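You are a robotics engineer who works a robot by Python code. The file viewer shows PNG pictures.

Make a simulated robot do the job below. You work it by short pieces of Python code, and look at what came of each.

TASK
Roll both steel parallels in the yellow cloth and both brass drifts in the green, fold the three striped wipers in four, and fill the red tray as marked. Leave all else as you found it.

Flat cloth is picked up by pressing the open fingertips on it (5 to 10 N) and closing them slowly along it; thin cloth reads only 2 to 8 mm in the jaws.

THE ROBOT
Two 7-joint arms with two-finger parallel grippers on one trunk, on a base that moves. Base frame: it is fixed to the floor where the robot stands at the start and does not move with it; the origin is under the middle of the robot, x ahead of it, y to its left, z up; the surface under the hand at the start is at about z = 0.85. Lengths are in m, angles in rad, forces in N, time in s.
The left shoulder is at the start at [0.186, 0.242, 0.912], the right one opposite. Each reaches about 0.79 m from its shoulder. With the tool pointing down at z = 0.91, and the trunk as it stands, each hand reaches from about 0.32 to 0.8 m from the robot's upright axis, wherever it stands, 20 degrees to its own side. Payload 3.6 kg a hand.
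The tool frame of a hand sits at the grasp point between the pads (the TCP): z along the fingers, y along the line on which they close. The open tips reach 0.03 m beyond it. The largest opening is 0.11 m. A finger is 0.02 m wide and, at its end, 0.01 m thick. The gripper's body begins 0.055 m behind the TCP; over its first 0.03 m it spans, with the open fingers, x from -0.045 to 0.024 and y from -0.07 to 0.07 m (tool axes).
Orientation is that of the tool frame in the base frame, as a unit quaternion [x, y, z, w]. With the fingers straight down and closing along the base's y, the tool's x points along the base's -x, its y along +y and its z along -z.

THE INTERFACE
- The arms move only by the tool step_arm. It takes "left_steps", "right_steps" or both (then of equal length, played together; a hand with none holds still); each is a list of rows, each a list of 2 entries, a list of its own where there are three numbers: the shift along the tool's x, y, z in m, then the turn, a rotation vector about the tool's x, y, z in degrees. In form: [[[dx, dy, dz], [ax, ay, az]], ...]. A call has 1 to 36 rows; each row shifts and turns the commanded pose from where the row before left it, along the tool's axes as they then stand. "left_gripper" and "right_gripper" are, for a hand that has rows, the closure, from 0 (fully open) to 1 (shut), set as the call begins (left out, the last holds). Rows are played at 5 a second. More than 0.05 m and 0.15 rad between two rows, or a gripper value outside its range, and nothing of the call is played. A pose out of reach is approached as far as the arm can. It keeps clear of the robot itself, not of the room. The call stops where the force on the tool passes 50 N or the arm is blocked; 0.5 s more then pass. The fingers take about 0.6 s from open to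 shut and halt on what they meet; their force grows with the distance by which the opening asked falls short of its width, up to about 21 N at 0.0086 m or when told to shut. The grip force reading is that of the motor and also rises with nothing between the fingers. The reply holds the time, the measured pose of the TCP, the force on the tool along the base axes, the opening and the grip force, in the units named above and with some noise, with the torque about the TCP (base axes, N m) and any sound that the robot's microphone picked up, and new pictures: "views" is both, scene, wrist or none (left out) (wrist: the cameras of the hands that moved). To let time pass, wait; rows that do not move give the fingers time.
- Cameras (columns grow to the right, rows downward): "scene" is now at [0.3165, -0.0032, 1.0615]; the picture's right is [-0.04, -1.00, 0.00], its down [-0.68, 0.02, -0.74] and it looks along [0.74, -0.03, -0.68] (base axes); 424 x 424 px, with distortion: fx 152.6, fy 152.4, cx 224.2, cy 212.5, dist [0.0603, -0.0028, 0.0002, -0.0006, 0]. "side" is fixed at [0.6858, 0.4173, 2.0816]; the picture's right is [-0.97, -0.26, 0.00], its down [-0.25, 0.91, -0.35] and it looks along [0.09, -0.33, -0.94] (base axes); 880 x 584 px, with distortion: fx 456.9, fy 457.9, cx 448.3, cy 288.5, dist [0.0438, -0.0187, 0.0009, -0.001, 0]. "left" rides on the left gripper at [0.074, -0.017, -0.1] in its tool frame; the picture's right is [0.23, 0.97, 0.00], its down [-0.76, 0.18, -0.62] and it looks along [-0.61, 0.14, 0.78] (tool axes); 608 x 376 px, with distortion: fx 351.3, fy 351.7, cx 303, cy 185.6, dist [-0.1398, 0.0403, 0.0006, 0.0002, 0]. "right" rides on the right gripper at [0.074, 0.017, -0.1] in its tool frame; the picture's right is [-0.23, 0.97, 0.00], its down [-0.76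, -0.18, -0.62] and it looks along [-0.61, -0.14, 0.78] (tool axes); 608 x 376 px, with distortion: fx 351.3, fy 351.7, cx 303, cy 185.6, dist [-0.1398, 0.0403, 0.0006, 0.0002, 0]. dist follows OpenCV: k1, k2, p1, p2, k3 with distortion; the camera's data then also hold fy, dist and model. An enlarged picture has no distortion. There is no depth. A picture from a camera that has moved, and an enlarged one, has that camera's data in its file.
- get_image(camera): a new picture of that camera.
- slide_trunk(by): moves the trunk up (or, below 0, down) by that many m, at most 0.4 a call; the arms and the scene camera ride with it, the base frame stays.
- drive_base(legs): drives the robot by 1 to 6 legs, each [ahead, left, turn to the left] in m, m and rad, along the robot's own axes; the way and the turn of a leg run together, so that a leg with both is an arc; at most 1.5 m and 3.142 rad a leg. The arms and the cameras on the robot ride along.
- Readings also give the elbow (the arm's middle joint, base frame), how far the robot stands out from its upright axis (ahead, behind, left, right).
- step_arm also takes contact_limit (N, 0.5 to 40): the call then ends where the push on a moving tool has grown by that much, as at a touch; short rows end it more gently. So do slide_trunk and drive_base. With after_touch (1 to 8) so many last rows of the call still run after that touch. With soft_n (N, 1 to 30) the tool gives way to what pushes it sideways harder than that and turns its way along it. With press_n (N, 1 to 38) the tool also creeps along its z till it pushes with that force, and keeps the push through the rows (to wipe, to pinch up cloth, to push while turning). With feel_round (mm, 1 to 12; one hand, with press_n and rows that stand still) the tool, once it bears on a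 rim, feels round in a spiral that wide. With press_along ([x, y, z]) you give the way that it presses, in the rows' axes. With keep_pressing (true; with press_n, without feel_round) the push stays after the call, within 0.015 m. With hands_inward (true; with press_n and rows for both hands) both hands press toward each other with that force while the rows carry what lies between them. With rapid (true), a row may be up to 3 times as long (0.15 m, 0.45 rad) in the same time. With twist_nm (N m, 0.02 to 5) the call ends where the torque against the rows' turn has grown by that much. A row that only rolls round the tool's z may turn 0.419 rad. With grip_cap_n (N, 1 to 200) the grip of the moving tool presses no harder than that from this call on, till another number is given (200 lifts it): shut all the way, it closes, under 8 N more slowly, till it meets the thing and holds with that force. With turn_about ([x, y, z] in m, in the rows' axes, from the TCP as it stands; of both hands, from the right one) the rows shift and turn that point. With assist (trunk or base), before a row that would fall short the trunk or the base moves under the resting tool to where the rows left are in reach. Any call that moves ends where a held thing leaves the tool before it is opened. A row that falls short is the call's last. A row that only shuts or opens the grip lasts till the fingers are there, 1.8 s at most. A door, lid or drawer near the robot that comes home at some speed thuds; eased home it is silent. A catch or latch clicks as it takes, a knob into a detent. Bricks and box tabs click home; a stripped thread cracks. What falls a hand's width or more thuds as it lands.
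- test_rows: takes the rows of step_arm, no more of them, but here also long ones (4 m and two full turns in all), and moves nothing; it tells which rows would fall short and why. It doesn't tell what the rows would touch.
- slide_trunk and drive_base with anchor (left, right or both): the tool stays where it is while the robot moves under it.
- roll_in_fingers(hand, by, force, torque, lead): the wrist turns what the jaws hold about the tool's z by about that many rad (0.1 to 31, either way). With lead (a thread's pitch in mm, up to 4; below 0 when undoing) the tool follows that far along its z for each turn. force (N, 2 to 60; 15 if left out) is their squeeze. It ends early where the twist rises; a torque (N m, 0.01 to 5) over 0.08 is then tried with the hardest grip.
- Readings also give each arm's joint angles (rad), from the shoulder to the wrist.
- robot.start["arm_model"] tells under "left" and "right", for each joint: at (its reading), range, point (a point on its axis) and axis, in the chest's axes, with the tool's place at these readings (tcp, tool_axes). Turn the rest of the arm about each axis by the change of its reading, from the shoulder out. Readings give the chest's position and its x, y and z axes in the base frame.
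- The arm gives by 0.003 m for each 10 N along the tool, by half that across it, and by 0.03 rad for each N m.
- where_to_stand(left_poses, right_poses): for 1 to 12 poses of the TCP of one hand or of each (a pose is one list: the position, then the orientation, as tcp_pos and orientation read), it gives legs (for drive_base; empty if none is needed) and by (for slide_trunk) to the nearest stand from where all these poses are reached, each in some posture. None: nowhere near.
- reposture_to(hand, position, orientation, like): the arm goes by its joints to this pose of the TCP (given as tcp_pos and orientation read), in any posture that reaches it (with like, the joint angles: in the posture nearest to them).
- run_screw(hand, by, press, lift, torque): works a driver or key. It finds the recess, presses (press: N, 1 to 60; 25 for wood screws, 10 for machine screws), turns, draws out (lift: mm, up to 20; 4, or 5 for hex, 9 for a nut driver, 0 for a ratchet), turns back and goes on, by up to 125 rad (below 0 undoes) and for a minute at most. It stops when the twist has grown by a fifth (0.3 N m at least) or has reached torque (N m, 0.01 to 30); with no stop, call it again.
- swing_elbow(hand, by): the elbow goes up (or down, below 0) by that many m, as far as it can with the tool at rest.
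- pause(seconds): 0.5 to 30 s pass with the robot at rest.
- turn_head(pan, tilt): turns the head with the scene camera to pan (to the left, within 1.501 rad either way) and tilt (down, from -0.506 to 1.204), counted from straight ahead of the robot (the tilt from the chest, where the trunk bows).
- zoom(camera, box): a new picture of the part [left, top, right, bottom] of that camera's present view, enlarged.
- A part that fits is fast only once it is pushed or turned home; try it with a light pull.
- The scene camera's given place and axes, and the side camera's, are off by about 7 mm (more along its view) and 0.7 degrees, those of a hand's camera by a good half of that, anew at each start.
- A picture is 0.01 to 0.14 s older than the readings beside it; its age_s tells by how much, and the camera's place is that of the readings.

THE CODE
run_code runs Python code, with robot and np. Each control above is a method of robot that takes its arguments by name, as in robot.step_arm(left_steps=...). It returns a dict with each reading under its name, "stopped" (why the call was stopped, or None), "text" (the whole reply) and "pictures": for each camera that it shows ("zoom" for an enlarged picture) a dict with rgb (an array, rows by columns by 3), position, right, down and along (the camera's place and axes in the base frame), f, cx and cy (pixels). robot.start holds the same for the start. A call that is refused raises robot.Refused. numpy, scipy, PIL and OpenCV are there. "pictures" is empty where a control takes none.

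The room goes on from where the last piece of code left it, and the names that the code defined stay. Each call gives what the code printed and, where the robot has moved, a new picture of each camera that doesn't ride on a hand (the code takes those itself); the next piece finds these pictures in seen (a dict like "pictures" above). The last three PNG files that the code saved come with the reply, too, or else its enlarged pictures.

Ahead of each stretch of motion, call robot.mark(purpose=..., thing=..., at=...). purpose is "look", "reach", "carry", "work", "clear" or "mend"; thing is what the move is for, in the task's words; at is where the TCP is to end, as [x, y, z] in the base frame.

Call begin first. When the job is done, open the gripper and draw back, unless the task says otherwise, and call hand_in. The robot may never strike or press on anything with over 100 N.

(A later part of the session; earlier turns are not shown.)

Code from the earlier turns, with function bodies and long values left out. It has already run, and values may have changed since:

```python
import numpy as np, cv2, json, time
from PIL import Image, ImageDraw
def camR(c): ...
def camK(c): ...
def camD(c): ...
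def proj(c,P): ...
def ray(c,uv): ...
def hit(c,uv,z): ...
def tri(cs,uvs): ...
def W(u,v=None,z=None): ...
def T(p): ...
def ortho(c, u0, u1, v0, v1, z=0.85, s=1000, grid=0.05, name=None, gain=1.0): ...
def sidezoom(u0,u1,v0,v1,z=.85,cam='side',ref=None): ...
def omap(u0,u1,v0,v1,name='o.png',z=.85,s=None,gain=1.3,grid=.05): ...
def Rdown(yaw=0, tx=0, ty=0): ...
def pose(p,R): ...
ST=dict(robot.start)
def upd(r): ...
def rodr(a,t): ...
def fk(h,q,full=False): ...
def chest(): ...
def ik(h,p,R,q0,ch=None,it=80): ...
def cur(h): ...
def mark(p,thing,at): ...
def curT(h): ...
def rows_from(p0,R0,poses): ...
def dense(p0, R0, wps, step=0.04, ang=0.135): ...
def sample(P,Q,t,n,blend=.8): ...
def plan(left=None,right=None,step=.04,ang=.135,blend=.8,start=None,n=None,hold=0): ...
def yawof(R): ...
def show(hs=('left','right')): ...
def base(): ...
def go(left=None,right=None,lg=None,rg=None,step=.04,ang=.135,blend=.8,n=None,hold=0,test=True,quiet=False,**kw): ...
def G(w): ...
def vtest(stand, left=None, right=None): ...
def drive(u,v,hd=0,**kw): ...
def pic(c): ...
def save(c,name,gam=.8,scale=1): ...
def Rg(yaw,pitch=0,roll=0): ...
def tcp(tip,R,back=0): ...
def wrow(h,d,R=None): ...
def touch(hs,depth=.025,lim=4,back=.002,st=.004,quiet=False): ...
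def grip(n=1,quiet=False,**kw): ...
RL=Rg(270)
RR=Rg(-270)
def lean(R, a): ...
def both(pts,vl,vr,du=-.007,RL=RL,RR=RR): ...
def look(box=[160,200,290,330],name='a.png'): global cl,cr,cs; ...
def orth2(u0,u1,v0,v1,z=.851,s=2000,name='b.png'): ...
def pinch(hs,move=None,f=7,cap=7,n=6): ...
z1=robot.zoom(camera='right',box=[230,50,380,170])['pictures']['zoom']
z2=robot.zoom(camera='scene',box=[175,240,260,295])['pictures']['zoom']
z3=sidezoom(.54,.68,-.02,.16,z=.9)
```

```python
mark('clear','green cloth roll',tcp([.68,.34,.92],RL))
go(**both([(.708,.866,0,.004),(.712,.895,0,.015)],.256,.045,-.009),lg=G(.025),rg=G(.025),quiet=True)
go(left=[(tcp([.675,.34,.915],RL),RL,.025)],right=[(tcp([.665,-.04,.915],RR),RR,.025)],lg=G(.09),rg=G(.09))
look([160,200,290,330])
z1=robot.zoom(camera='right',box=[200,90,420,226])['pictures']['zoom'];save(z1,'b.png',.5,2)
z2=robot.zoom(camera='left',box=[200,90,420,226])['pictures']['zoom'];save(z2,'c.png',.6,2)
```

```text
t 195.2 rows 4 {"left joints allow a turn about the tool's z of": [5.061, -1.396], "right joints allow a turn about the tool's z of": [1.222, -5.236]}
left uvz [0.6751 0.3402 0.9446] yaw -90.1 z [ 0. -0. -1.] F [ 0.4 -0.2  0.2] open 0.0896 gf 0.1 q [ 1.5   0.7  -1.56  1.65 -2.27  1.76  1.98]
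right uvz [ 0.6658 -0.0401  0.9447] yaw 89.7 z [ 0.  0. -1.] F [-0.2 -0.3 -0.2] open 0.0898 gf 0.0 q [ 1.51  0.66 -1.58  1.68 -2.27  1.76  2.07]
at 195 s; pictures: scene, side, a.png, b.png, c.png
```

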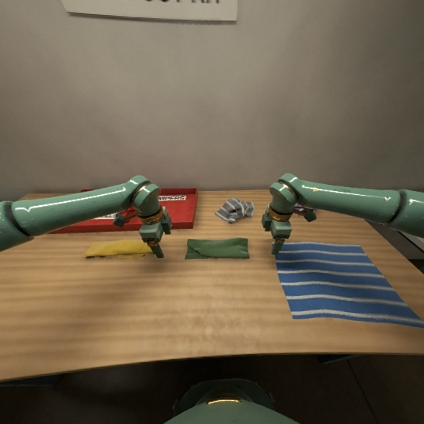

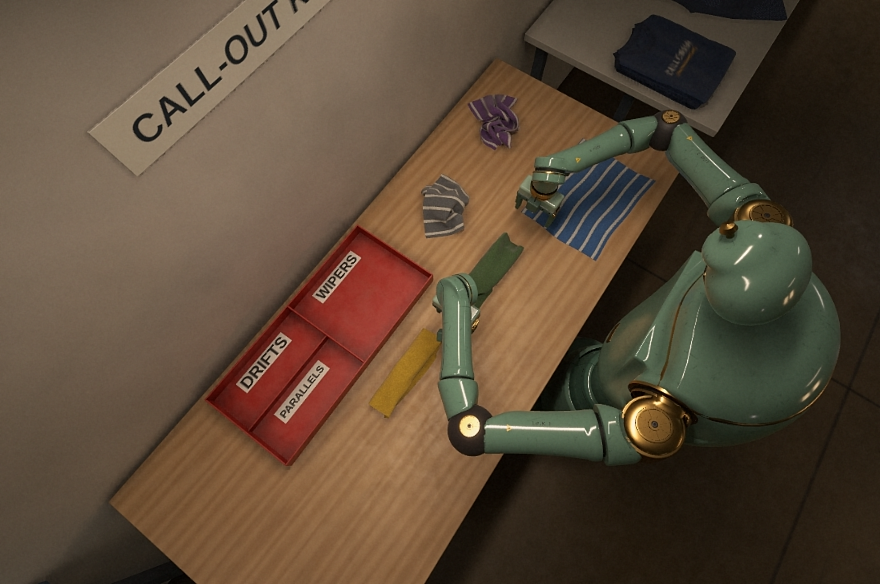

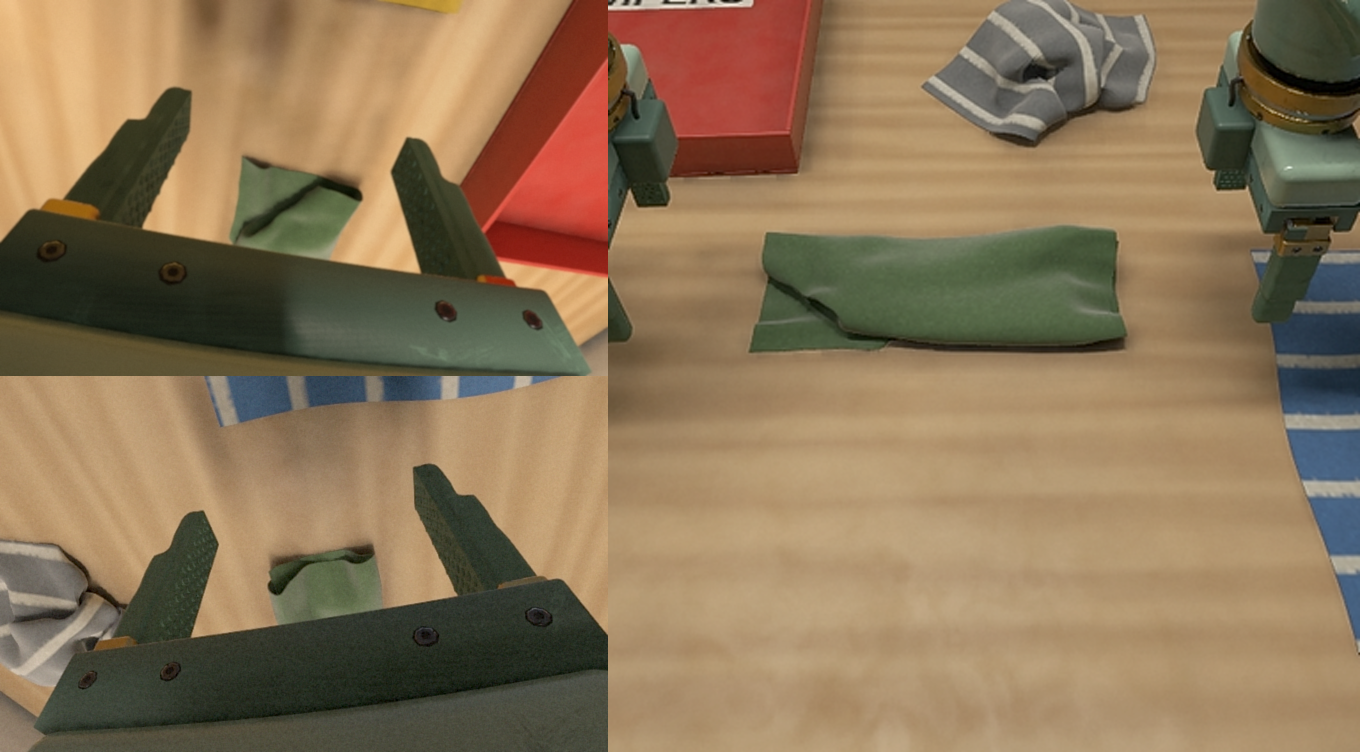

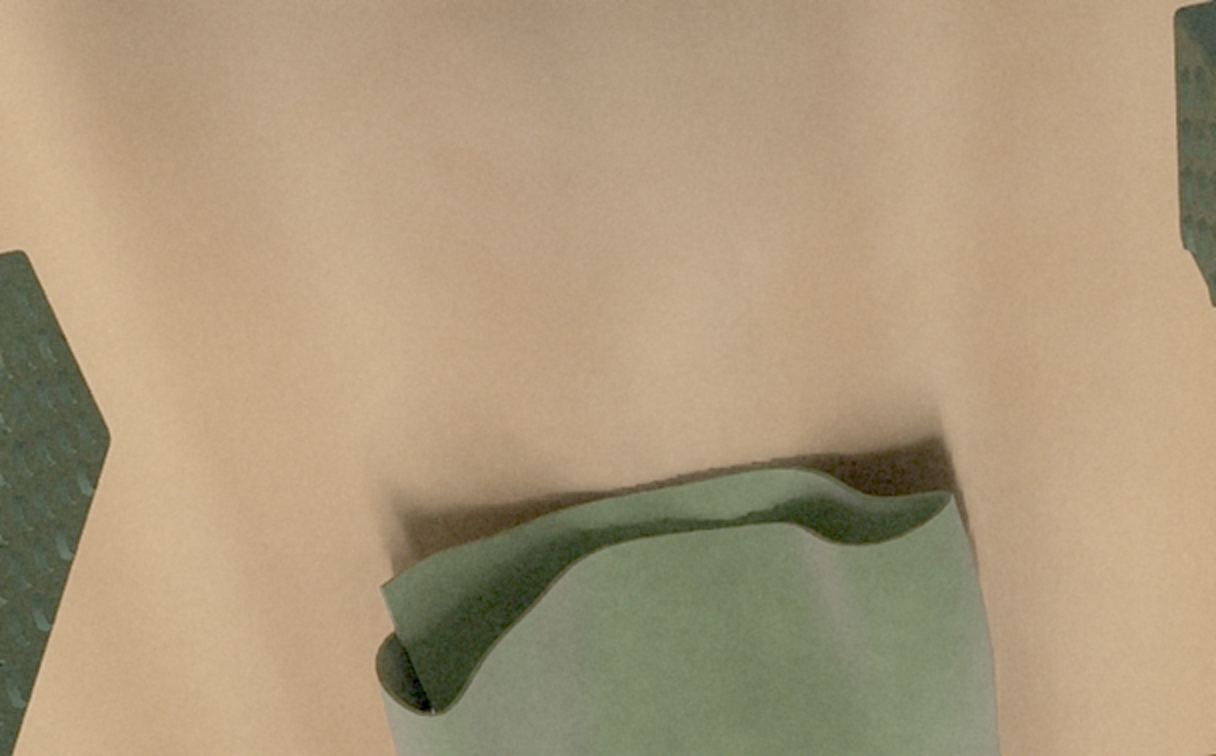

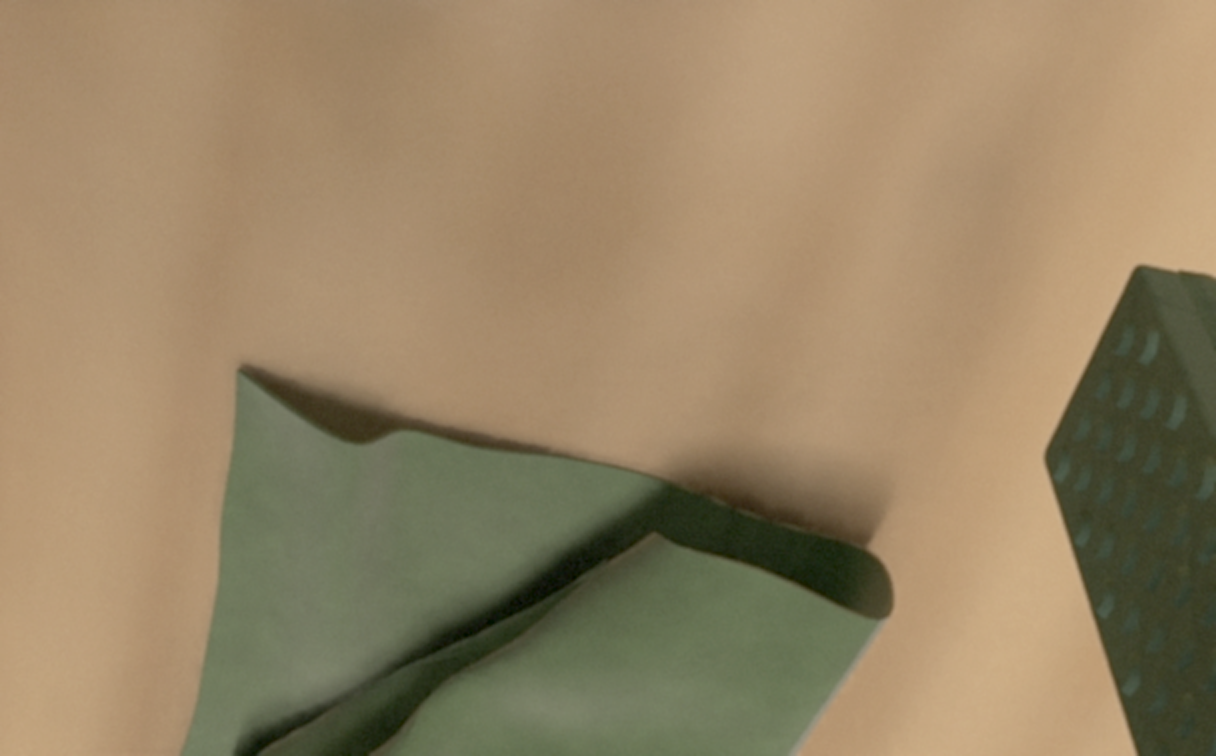

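```python
mark('mend','green cloth roll',tcp([.71,.25,.852],RL))
go(left=[(tcp([.705,.25,.90],RL),RL,.025)],right=[(tcp([.70,.05,.90],RR),RR,.025)],lg=G(.04),rg=G(.04))
look([160,200,290,330]);orth2(.60,.78,-.02,.32,z=.858,s=2000)
```

```text
t 196.7 rows 4 {"left joints allow a turn about the tool's z of": [5.061, -1.222], "right joints allow a turn about the tool's z of": [1.222, -5.236]}
left uvz [0.705  0.2496 0.93  ] yaw -90.1 z [-0.    0.01 -1.  ] F [ 0.5 -0.1  0.2] open 0.0406 gf 0.0 q [ 1.48  0.39 -1.57  1.39 -2.29  1.76  2.02]
right uvz [0.699  0.0501 0.9294] yaw 90.4 z [-0. -0. -1.] F [-0.4 -0.8 -0.5] open 0.04 gf 0.0 q [ 1.49  0.35 -1.59  1.38 -2.28  1.75  2.07]
at 197 s; pictures: scene, side, a.png, b.png
```

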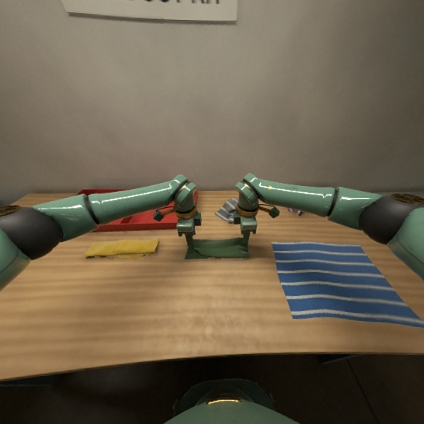

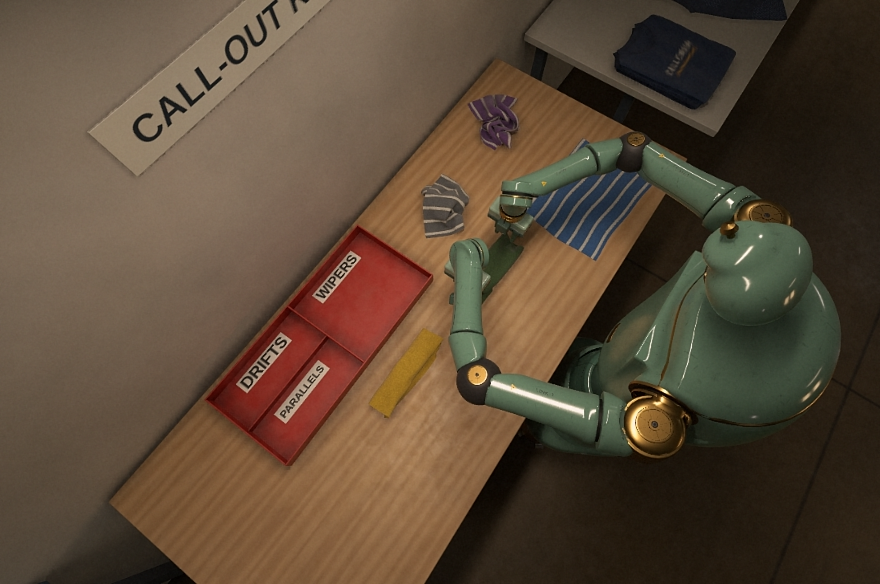

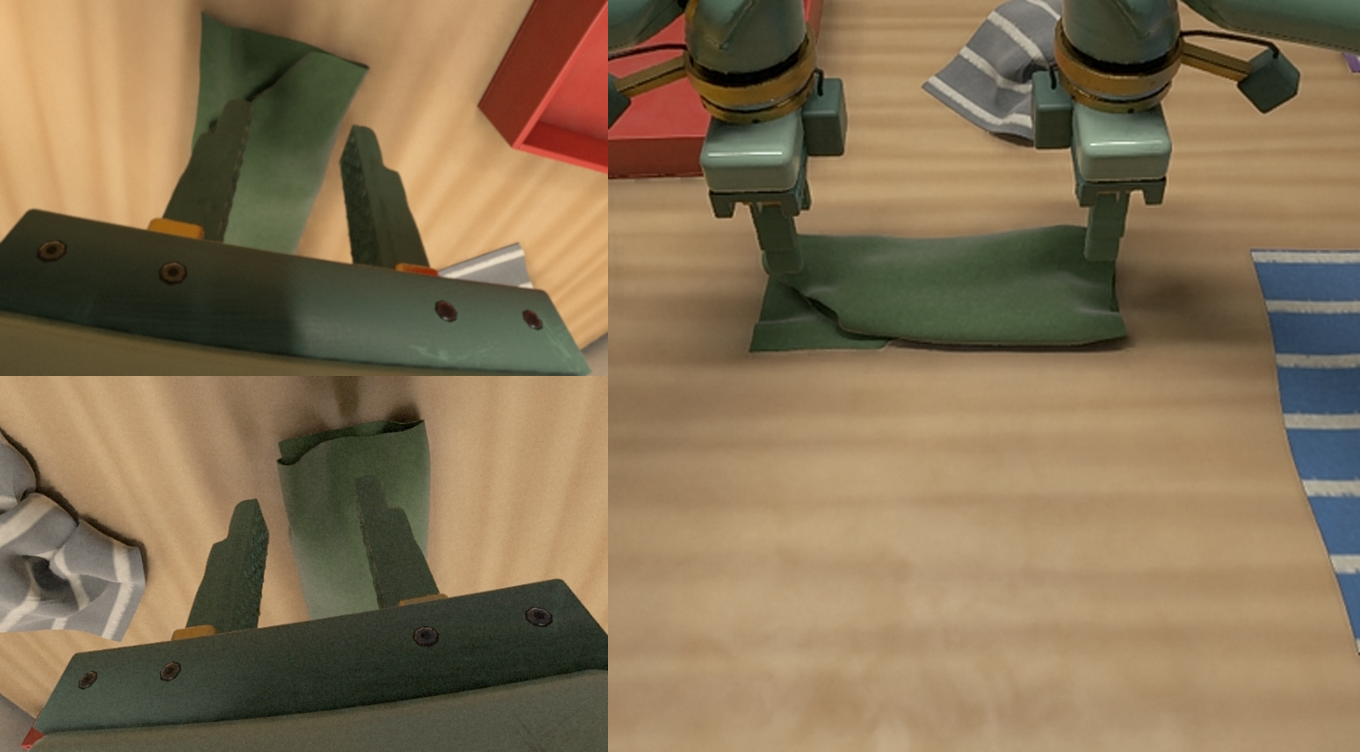

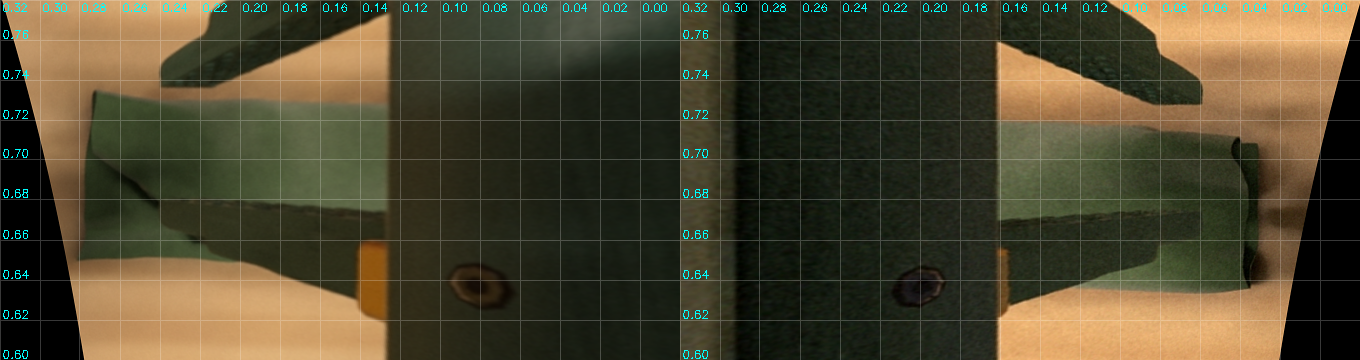

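```python
go(left=[(tcp([.72,.225,.885],RL),RL,.016)],right=[(tcp([.707,.078,.885],RR),RR,.016)],lg=G(.032),rg=G(.032),quiet=True)
go(left=[(tcp([.72,.225,.8555],RL),RL,.006)],right=[(tcp([.707,.078,.8555],RR),RR,.006)],contact_limit=4)
if not ST['stopped']:
    pinch(['left','right'],[-.008,0,0],f=6)
look([160,200,290,330])
```

```text
STOPPED stopped in row 4 (left hand): the force on the tool changed by as much as was asked; the commanded pose now lies on the row's line, as far along as the tool got
t 199.4 rows 5 {"left joints allow a turn about the tool's z of": [5.061, -1.222], "right joints allow a turn about the tool's z of": [1.222, -5.236], 'stopped in row 4 (left hand)': "the force on the tool changed by as much as was asked; the commanded pose now lies on the row's line, as far along as the tool got"}
left uvz [0.7202 0.2248 0.8991] yaw -90.1 z [-0. -0. -1.] F [0.6 0.  2. ] open 0.0325 gf 0.1 q [ 1.43  0.28 -1.57  1.21 -2.29  1.7   2.  ]
right uvz [0.7069 0.0781 0.8979] yaw 89.9 z [ 0.  0. -1.] F [-0.3 -0.2  0.1] open 0.032 gf 0.0 q [ 1.43  0.24 -1.59  1.24 -2.3   1.69  2.08]
at 199 s; pictures: scene, side, a.png
```

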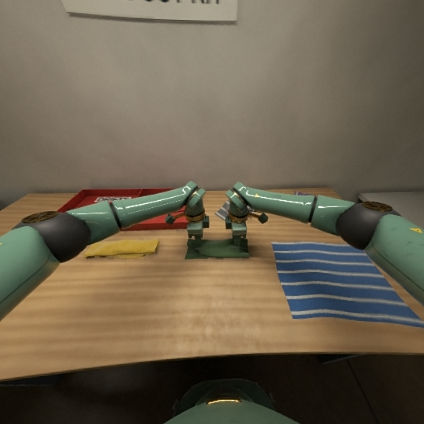

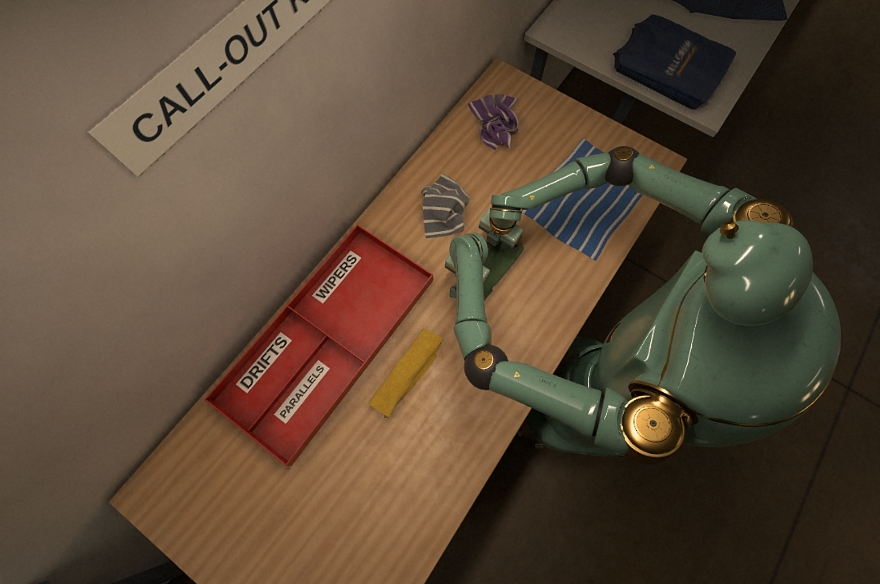

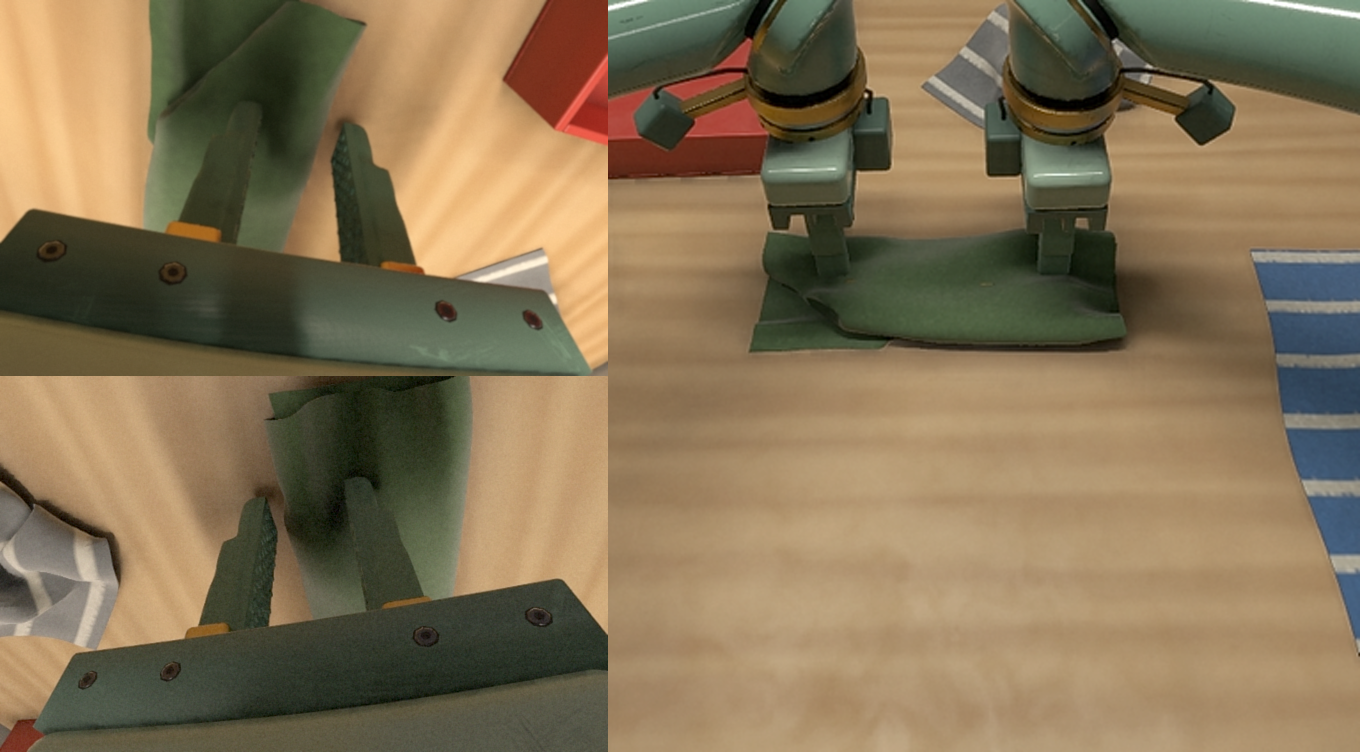

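```python
go(left=[(tcp([.72,.227,.877],RL),RL,.008),(tcp([.72,.243,.875],RL),RL,.008),(tcp([.72,.243,.856],RL),RL,.008)],right=[(tcp([.706,.076,.877],RR),RR,.008),(tcp([.703,.059,.875],RR),RR,.008),(tcp([.703,.059,.856],RR),RR,.008)],contact_limit=5,blend=.4)
if not ST['stopped']:
    pinch(['left','right'],[-.006,0,0],f=6)
look([160,200,290,330])
```

```text
t 201.4 rows 6 {"left joints allow a turn about the tool's z of": [5.061, -1.222], "right joints allow a turn about the tool's z of": [1.222, -5.236]}
left uvz [0.7205 0.2434 0.886 ] yaw -90.1 z [ 0. -0. -1.] F [ 0.4 -0.6  0.9] open 0.0325 gf 0.0 q [ 1.4   0.32 -1.57  1.23 -2.3   1.66  1.99]
right uvz [0.7035 0.0585 0.8867] yaw 90.0 z [-0.01 -0.01 -1.  ] F [-0.  -0.8  0.5] open 0.0319 gf 0.1 q [ 1.41  0.29 -1.6   1.27 -2.3   1.68  2.07]
pre [0.0085, 0.0082]
left uvz [0.714  0.2428 0.8838] yaw -89.6 z [ 0. -0. -1.] F [ 0.4 -0.8  5.2] open 0.0043 gf 6.9 q [ 1.4   0.34 -1.57  1.26 -2.31  1.66  2.02]
right uvz [0.6966 0.0593 0.8809] yaw 90.1 z [-0. -0. -1.] F [-0.  -0.5  5.5] open 0.0082 gf 5.2 q [ 1.4   0.3  -1.6   1.3  -2.31  1.66  2.09]
at 205 s; pictures: scene, side, a.png
```

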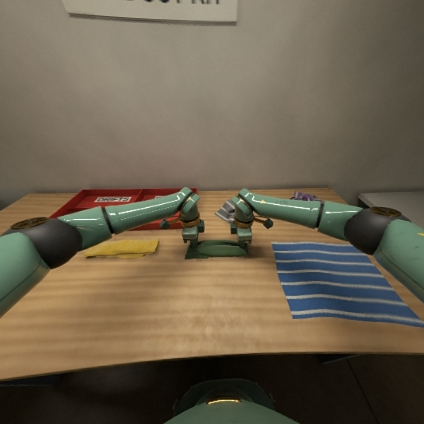

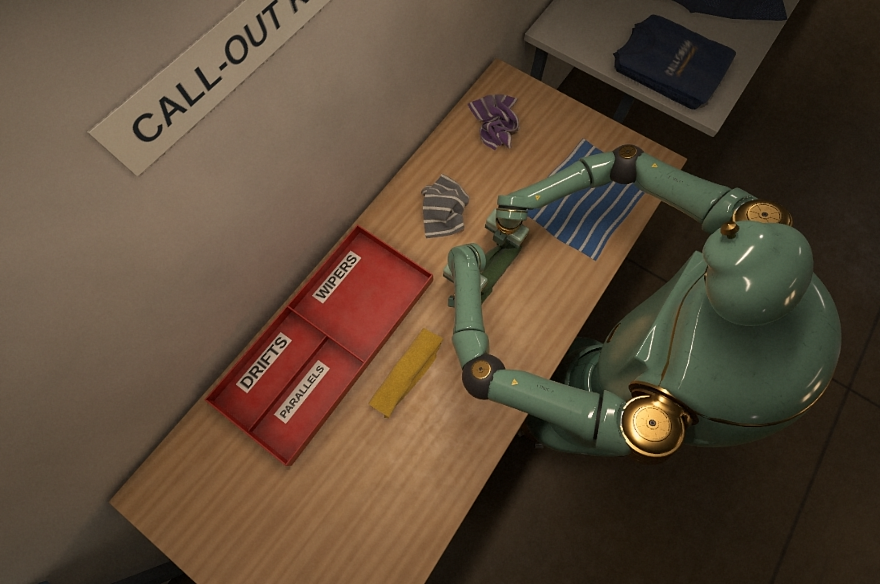

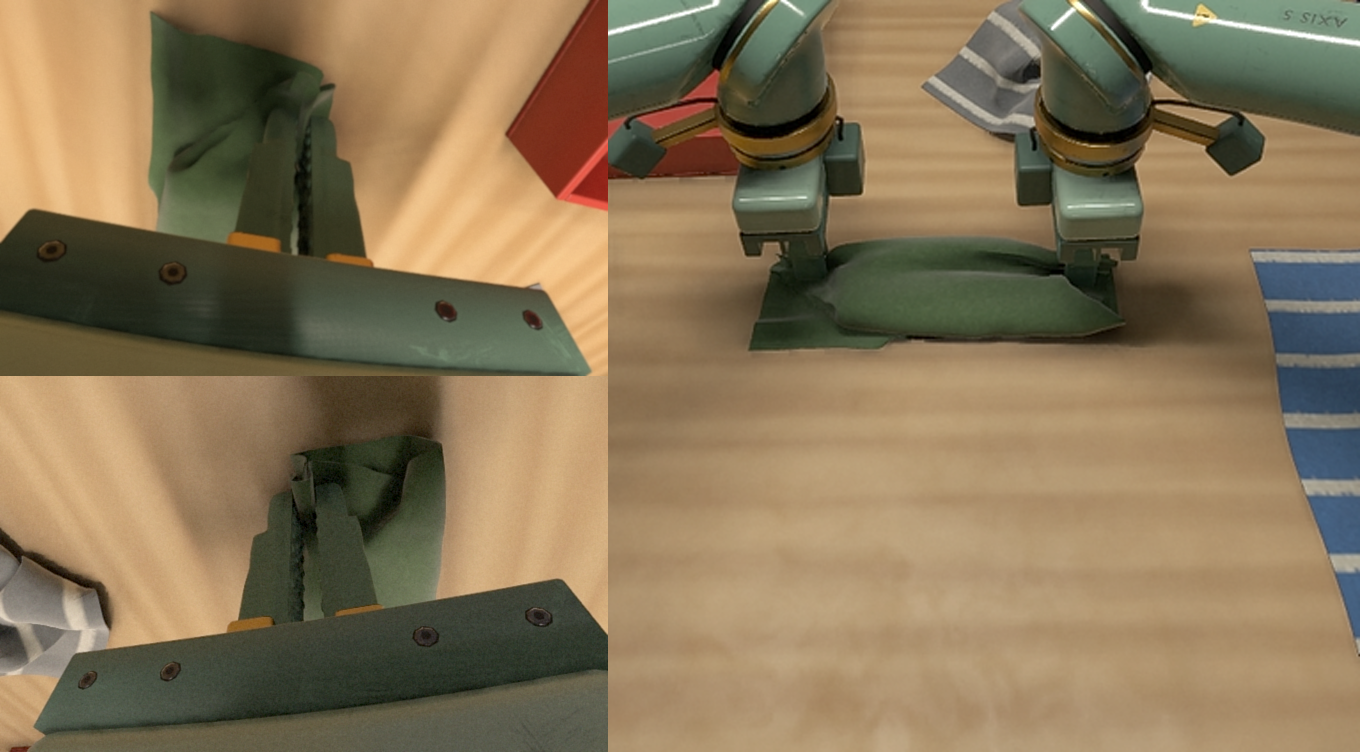

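```python
grip(n=3,left=1,right=1,grip_cap_n=200)
go(**both([(.705,.885,0),(.675,.915,0),(.665,.938,0)],.243,.059,-.015),step=.012,hold=2)
look([160,200,290,330])
```

```text
left uvz [0.714  0.2428 0.8838] yaw -89.6 z [ 0. -0. -1.] F [ 0.6 -1.   5.2] open 0.0043 gf 6.8 q [ 1.4   0.34 -1.57  1.26 -2.31  1.66  2.02]
right uvz [0.6967 0.0593 0.8809] yaw 90.1 z [-0. -0. -1.] F [-0.2 -0.5  5.7] open 0.0082 gf 4.9 q [ 1.4   0.3  -1.6   1.3  -2.31  1.66  2.09]
STOPPED stopped in row 11 (right hand): the held thing left the tool; the commanded pose is now the measured one
t 208.6 rows 11 {'left_mean force': [-0.08, -0.82, -1.92], 'right_mean force': [-0.47, 0.08, -0.05], "left joints allow a turn about the tool's z of": [5.236, -1.222], "right joints allow a turn about the tool's z of": [1.047, -5.411], 'stopped in row 11 (right hand)': 'the held thing left the tool; the commanded pose is now the measured one'}
left uvz [0.6645 0.2433 0.9636] yaw -90.0 z [ 0.  0. -1.] F [ 0.3 -0.8 -1.8] open 0.0034 gf 5.1 q [ 1.53  0.47 -1.56  1.62 -2.3   1.84  2.15]
right uvz [0.6504 0.0586 0.9656] yaw 90.1 z [ 0. -0. -1.] F [-0.3 -0.1 -0.1] open 0.0 gf 13.0 q [ 1.54  0.42 -1.57  1.65 -2.29  1.84  2.22]
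at 209 s; pictures: scene, side, a.png
```

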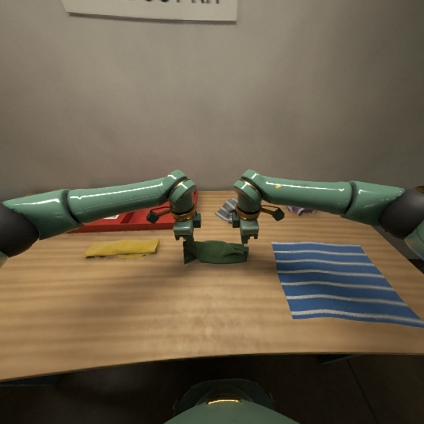

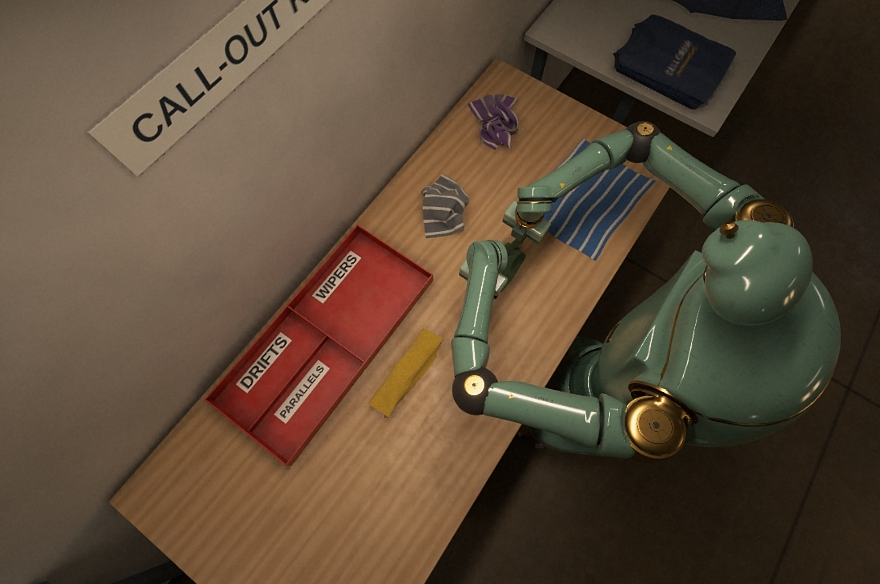

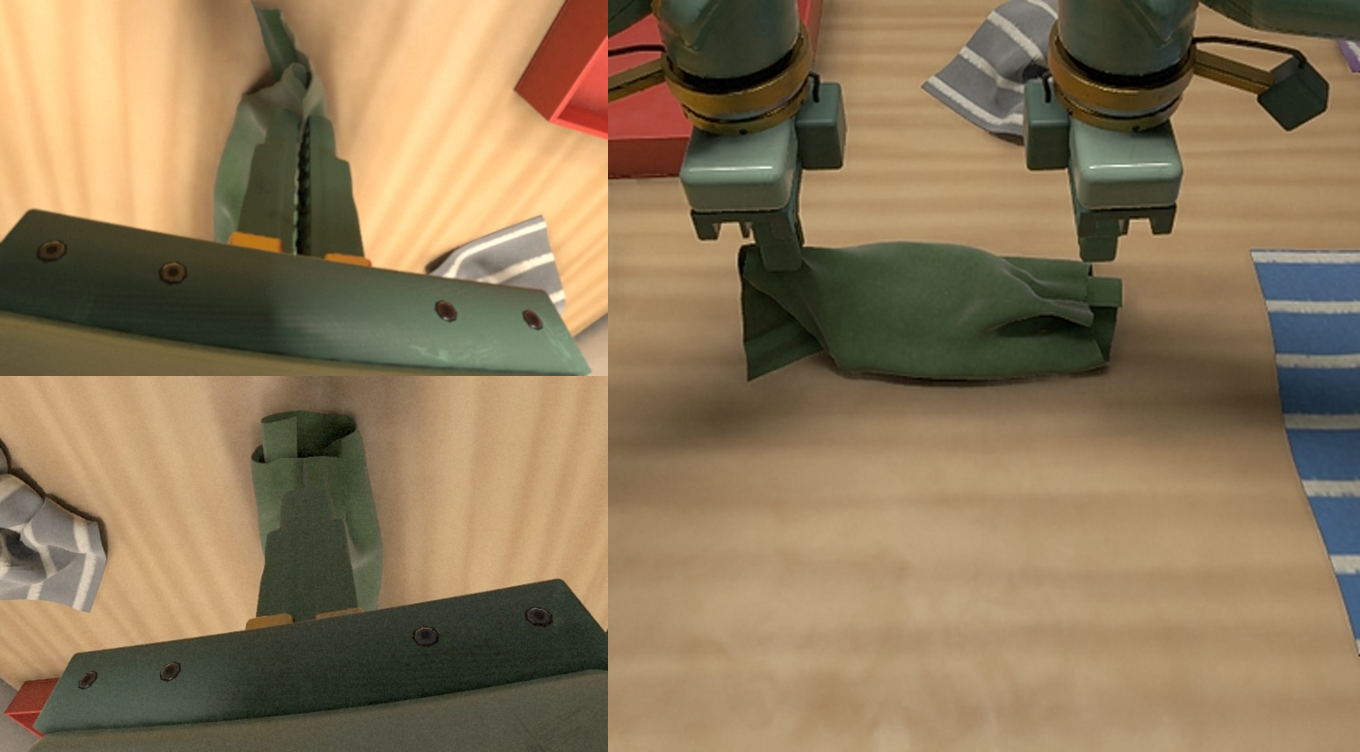

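```python
z1=robot.zoom(camera='right',box=[220,15,420,240])['pictures']['zoom'];save(z1,'a.png',.5,2)
z2=robot.zoom(camera='scene',box=[175,225,260,280])['pictures']['zoom'];save(z2,'b.png',.55,2.4)
z3=robot.zoom(camera='left',box=[190,0,380,200])['pictures']['zoom'];save(z3,'c.png',.55,2)
```

```text
at 209 s; pictures: a.png, b.png, c.png
```

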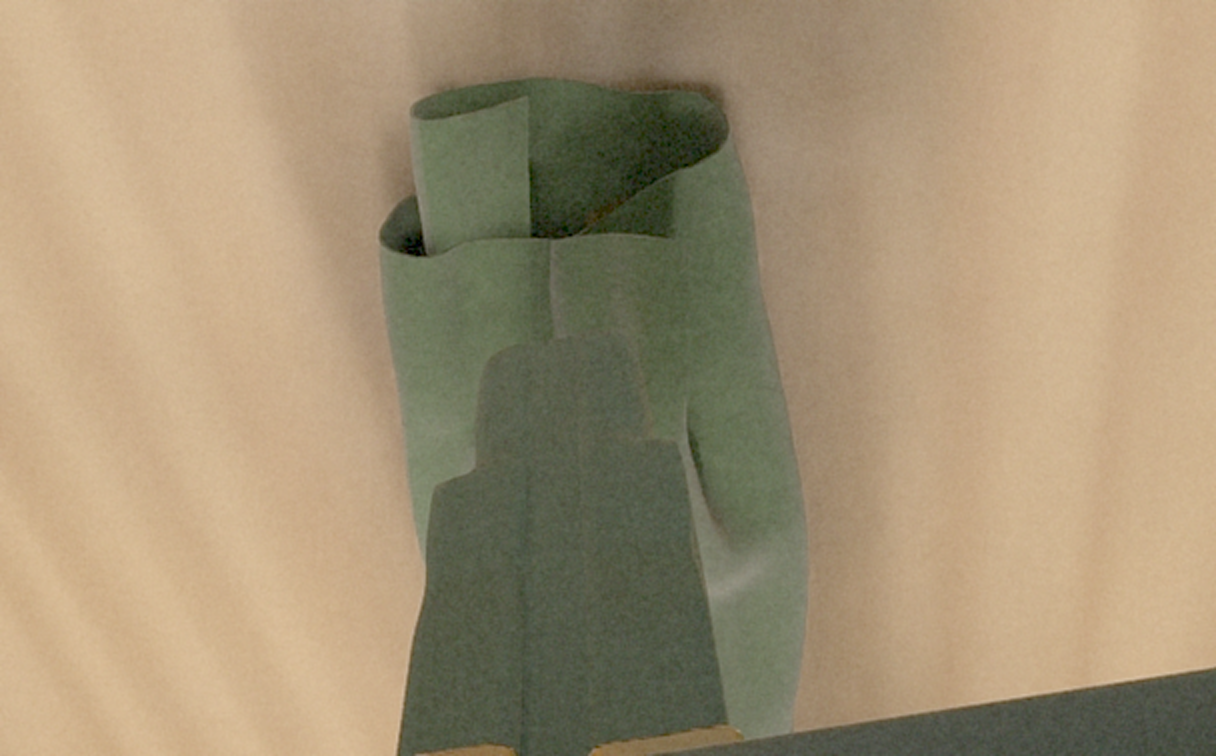

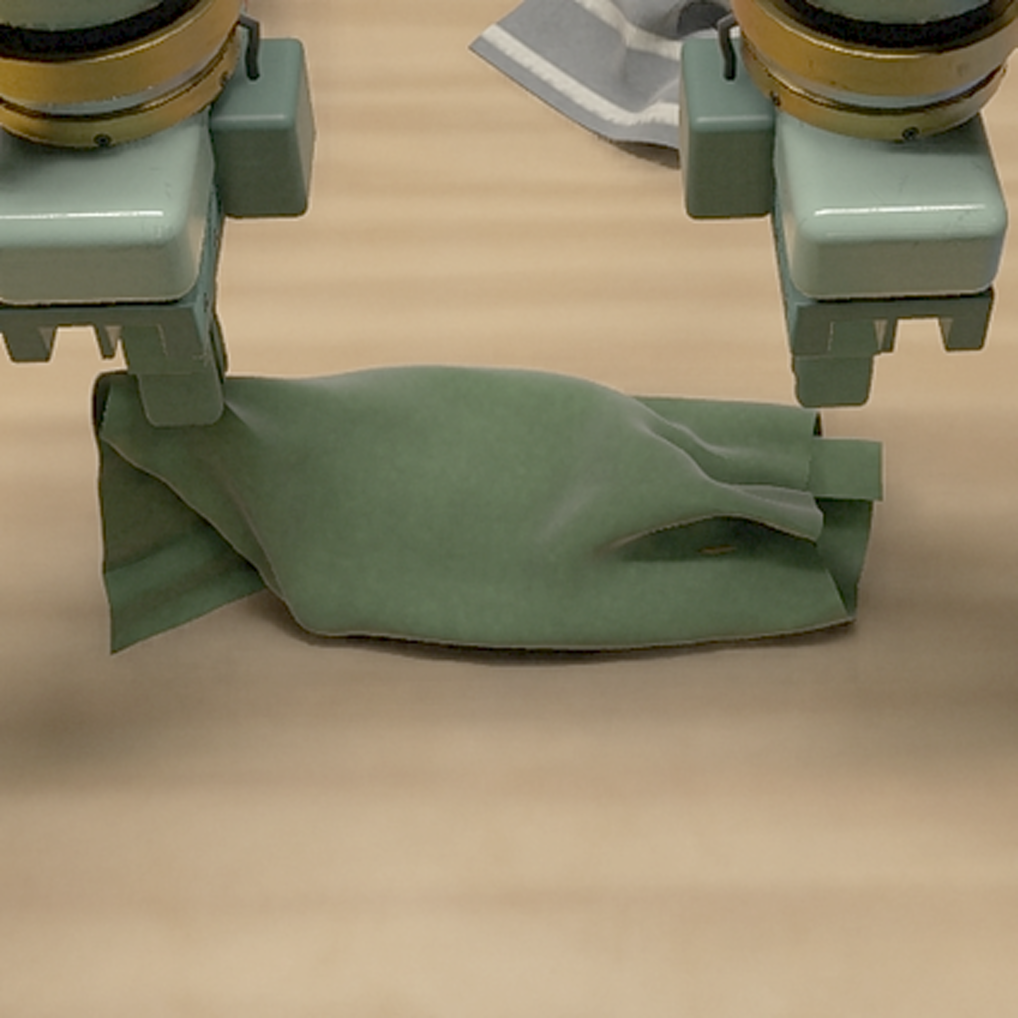

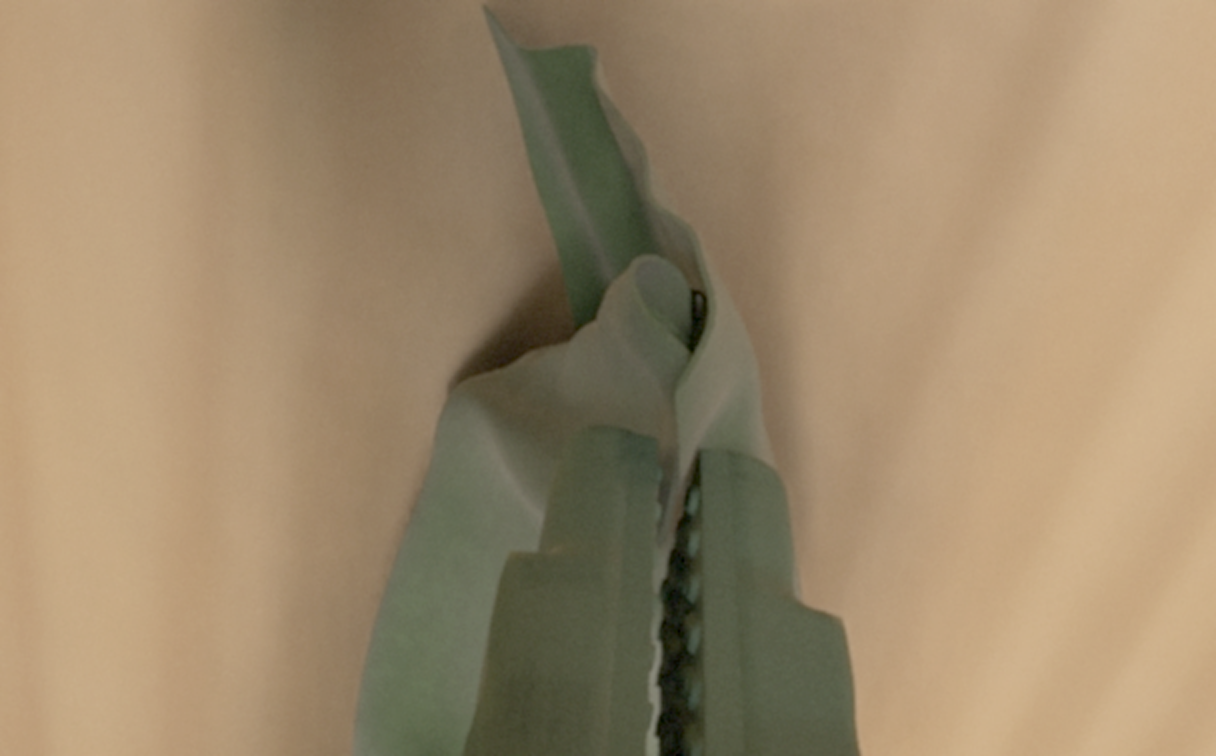

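```python
def P3(items):
    P,e=tri([i[0] for i in items],[np.array(i[1],float)/(i[2] if len(i)>2 else 1) for i in items]);return T(P),np.round(e,1)
for nm,a,b in [('pleat tip',(670,238),(821,538)),('far fold',(383,245),(818,412)),('inner corner',(529,96),(882,499)),('near fold',(728,130),(855,620)),('pleat root',(722,540),(620,545))]:
    print(nm,P3([(z1,a,2),(z2,b,2.4)]))
print('tail corner',P3([(z3,(485,6),2),(z2,(112,653),2.4)]))
```

```text
pleat tip (array([0.6299, 0.0553, 0.8899]), array([5. , 2.2]))
far fold (array([0.677 , 0.0487, 0.8862]), array([0.1, 0. ]))
inner corner (array([0.6481, 0.0323, 0.8805]), array([2.1, 0.9]))
near fold (array([0.616 , 0.0464, 0.868 ]), array([10.4,  4.6]))
pleat root (array([0.6295, 0.116 , 0.891 ]), array([4.7, 2.5]))
tail corner (array([0.627 , 0.2748, 0.8394]), array([1.5, 0.6]))
at 209 s; pictures: none, as the robot has not moved
```

```python
mark('mend','green cloth',tcp([.64,.078,.877],RR))
go(right=[(tcp([.639,.078,.905],RR),RR,.015)],rg=G(.044),quiet=True)
go(right=[(tcp([.639,.078,.877],RR),RR,.006)],contact_limit=3)
grip(n=2,right=1,grip_cap_n=200)
look([160,200,290,330])
```

```text
t 211.0 rows 5 {"right joints allow a turn about the tool's z of": [1.047, -5.585]}
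right uvz [0.639  0.0777 0.9067] yaw 90.1 z [-0. -0. -1.] F [-0.2 -0.1 -0.1] open 0.0436 gf 0.0 q [ 1.42  0.36 -1.61  1.6  -2.36  1.75  2.29]
right uvz [0.6392 0.078  0.9068] yaw 90.1 z [ 0. -0. -1.] F [-0.1 -0.   0.4] open 0.0022 gf 20.8 q [ 1.42  0.36 -1.61  1.6  -2.37  1.75  2.29]
at 212 s; pictures: scene, side, a.png
```

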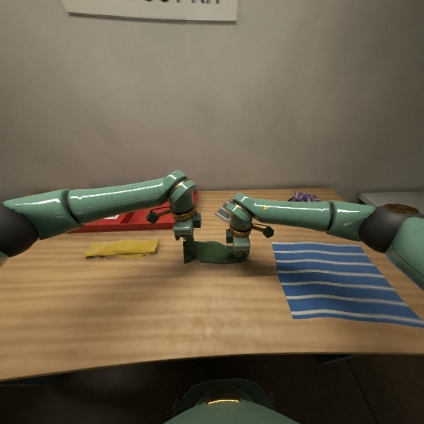

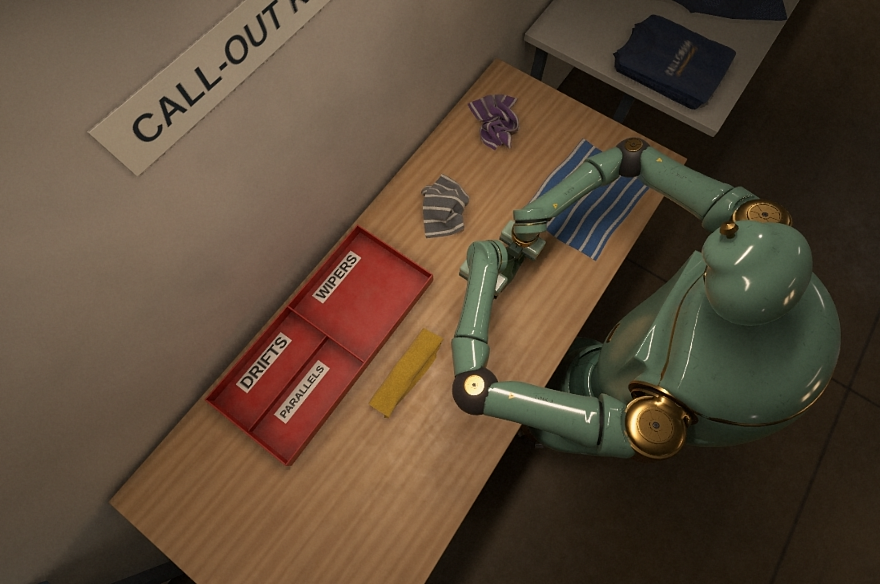

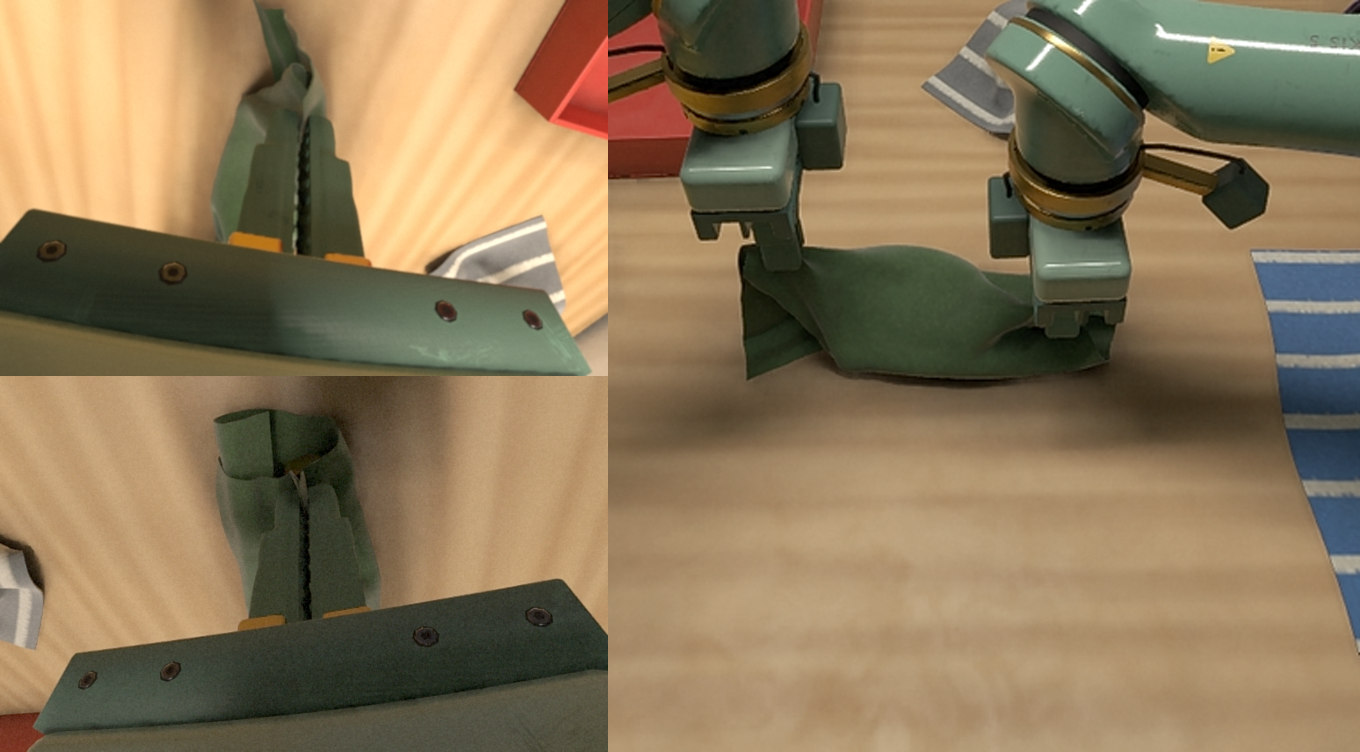

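```python
import inspect
show()
```

```text
left uvz [0.6645 0.2432 0.9634] yaw -90.0 z [ 0.  0. -1.] F [ 0.3 -0.5 -1.7] open 0.0034 gf 4.1 q [ 1.53  0.47 -1.56  1.62 -2.3   1.84  2.15]
right uvz [0.6392 0.078  0.9068] yaw 90.1 z [ 0. -0. -1.] F [-0.1 -0.   0.4] open 0.0022 gf 20.8 q [ 1.42  0.36 -1.61  1.6  -2.37  1.75  2.29]
at 212 s; pictures: none, as the robot has not moved
```

```python
look([130,170,320,360])
sz=sidezoom(.42,.85,-.05,.38,.87)
print(type(sz))
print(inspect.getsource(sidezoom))
Image.fromarray(robot.get_image(camera='side')['pictures']['side']['rgb']).save('c.png')
```

```text
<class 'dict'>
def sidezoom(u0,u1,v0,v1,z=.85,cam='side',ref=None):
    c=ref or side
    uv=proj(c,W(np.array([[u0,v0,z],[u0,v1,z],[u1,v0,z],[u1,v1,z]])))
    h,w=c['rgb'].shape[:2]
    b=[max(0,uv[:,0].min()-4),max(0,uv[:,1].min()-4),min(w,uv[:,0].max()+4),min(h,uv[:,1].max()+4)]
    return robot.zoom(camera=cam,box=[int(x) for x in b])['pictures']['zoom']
at 212 s; pictures: a.png, c.png
```

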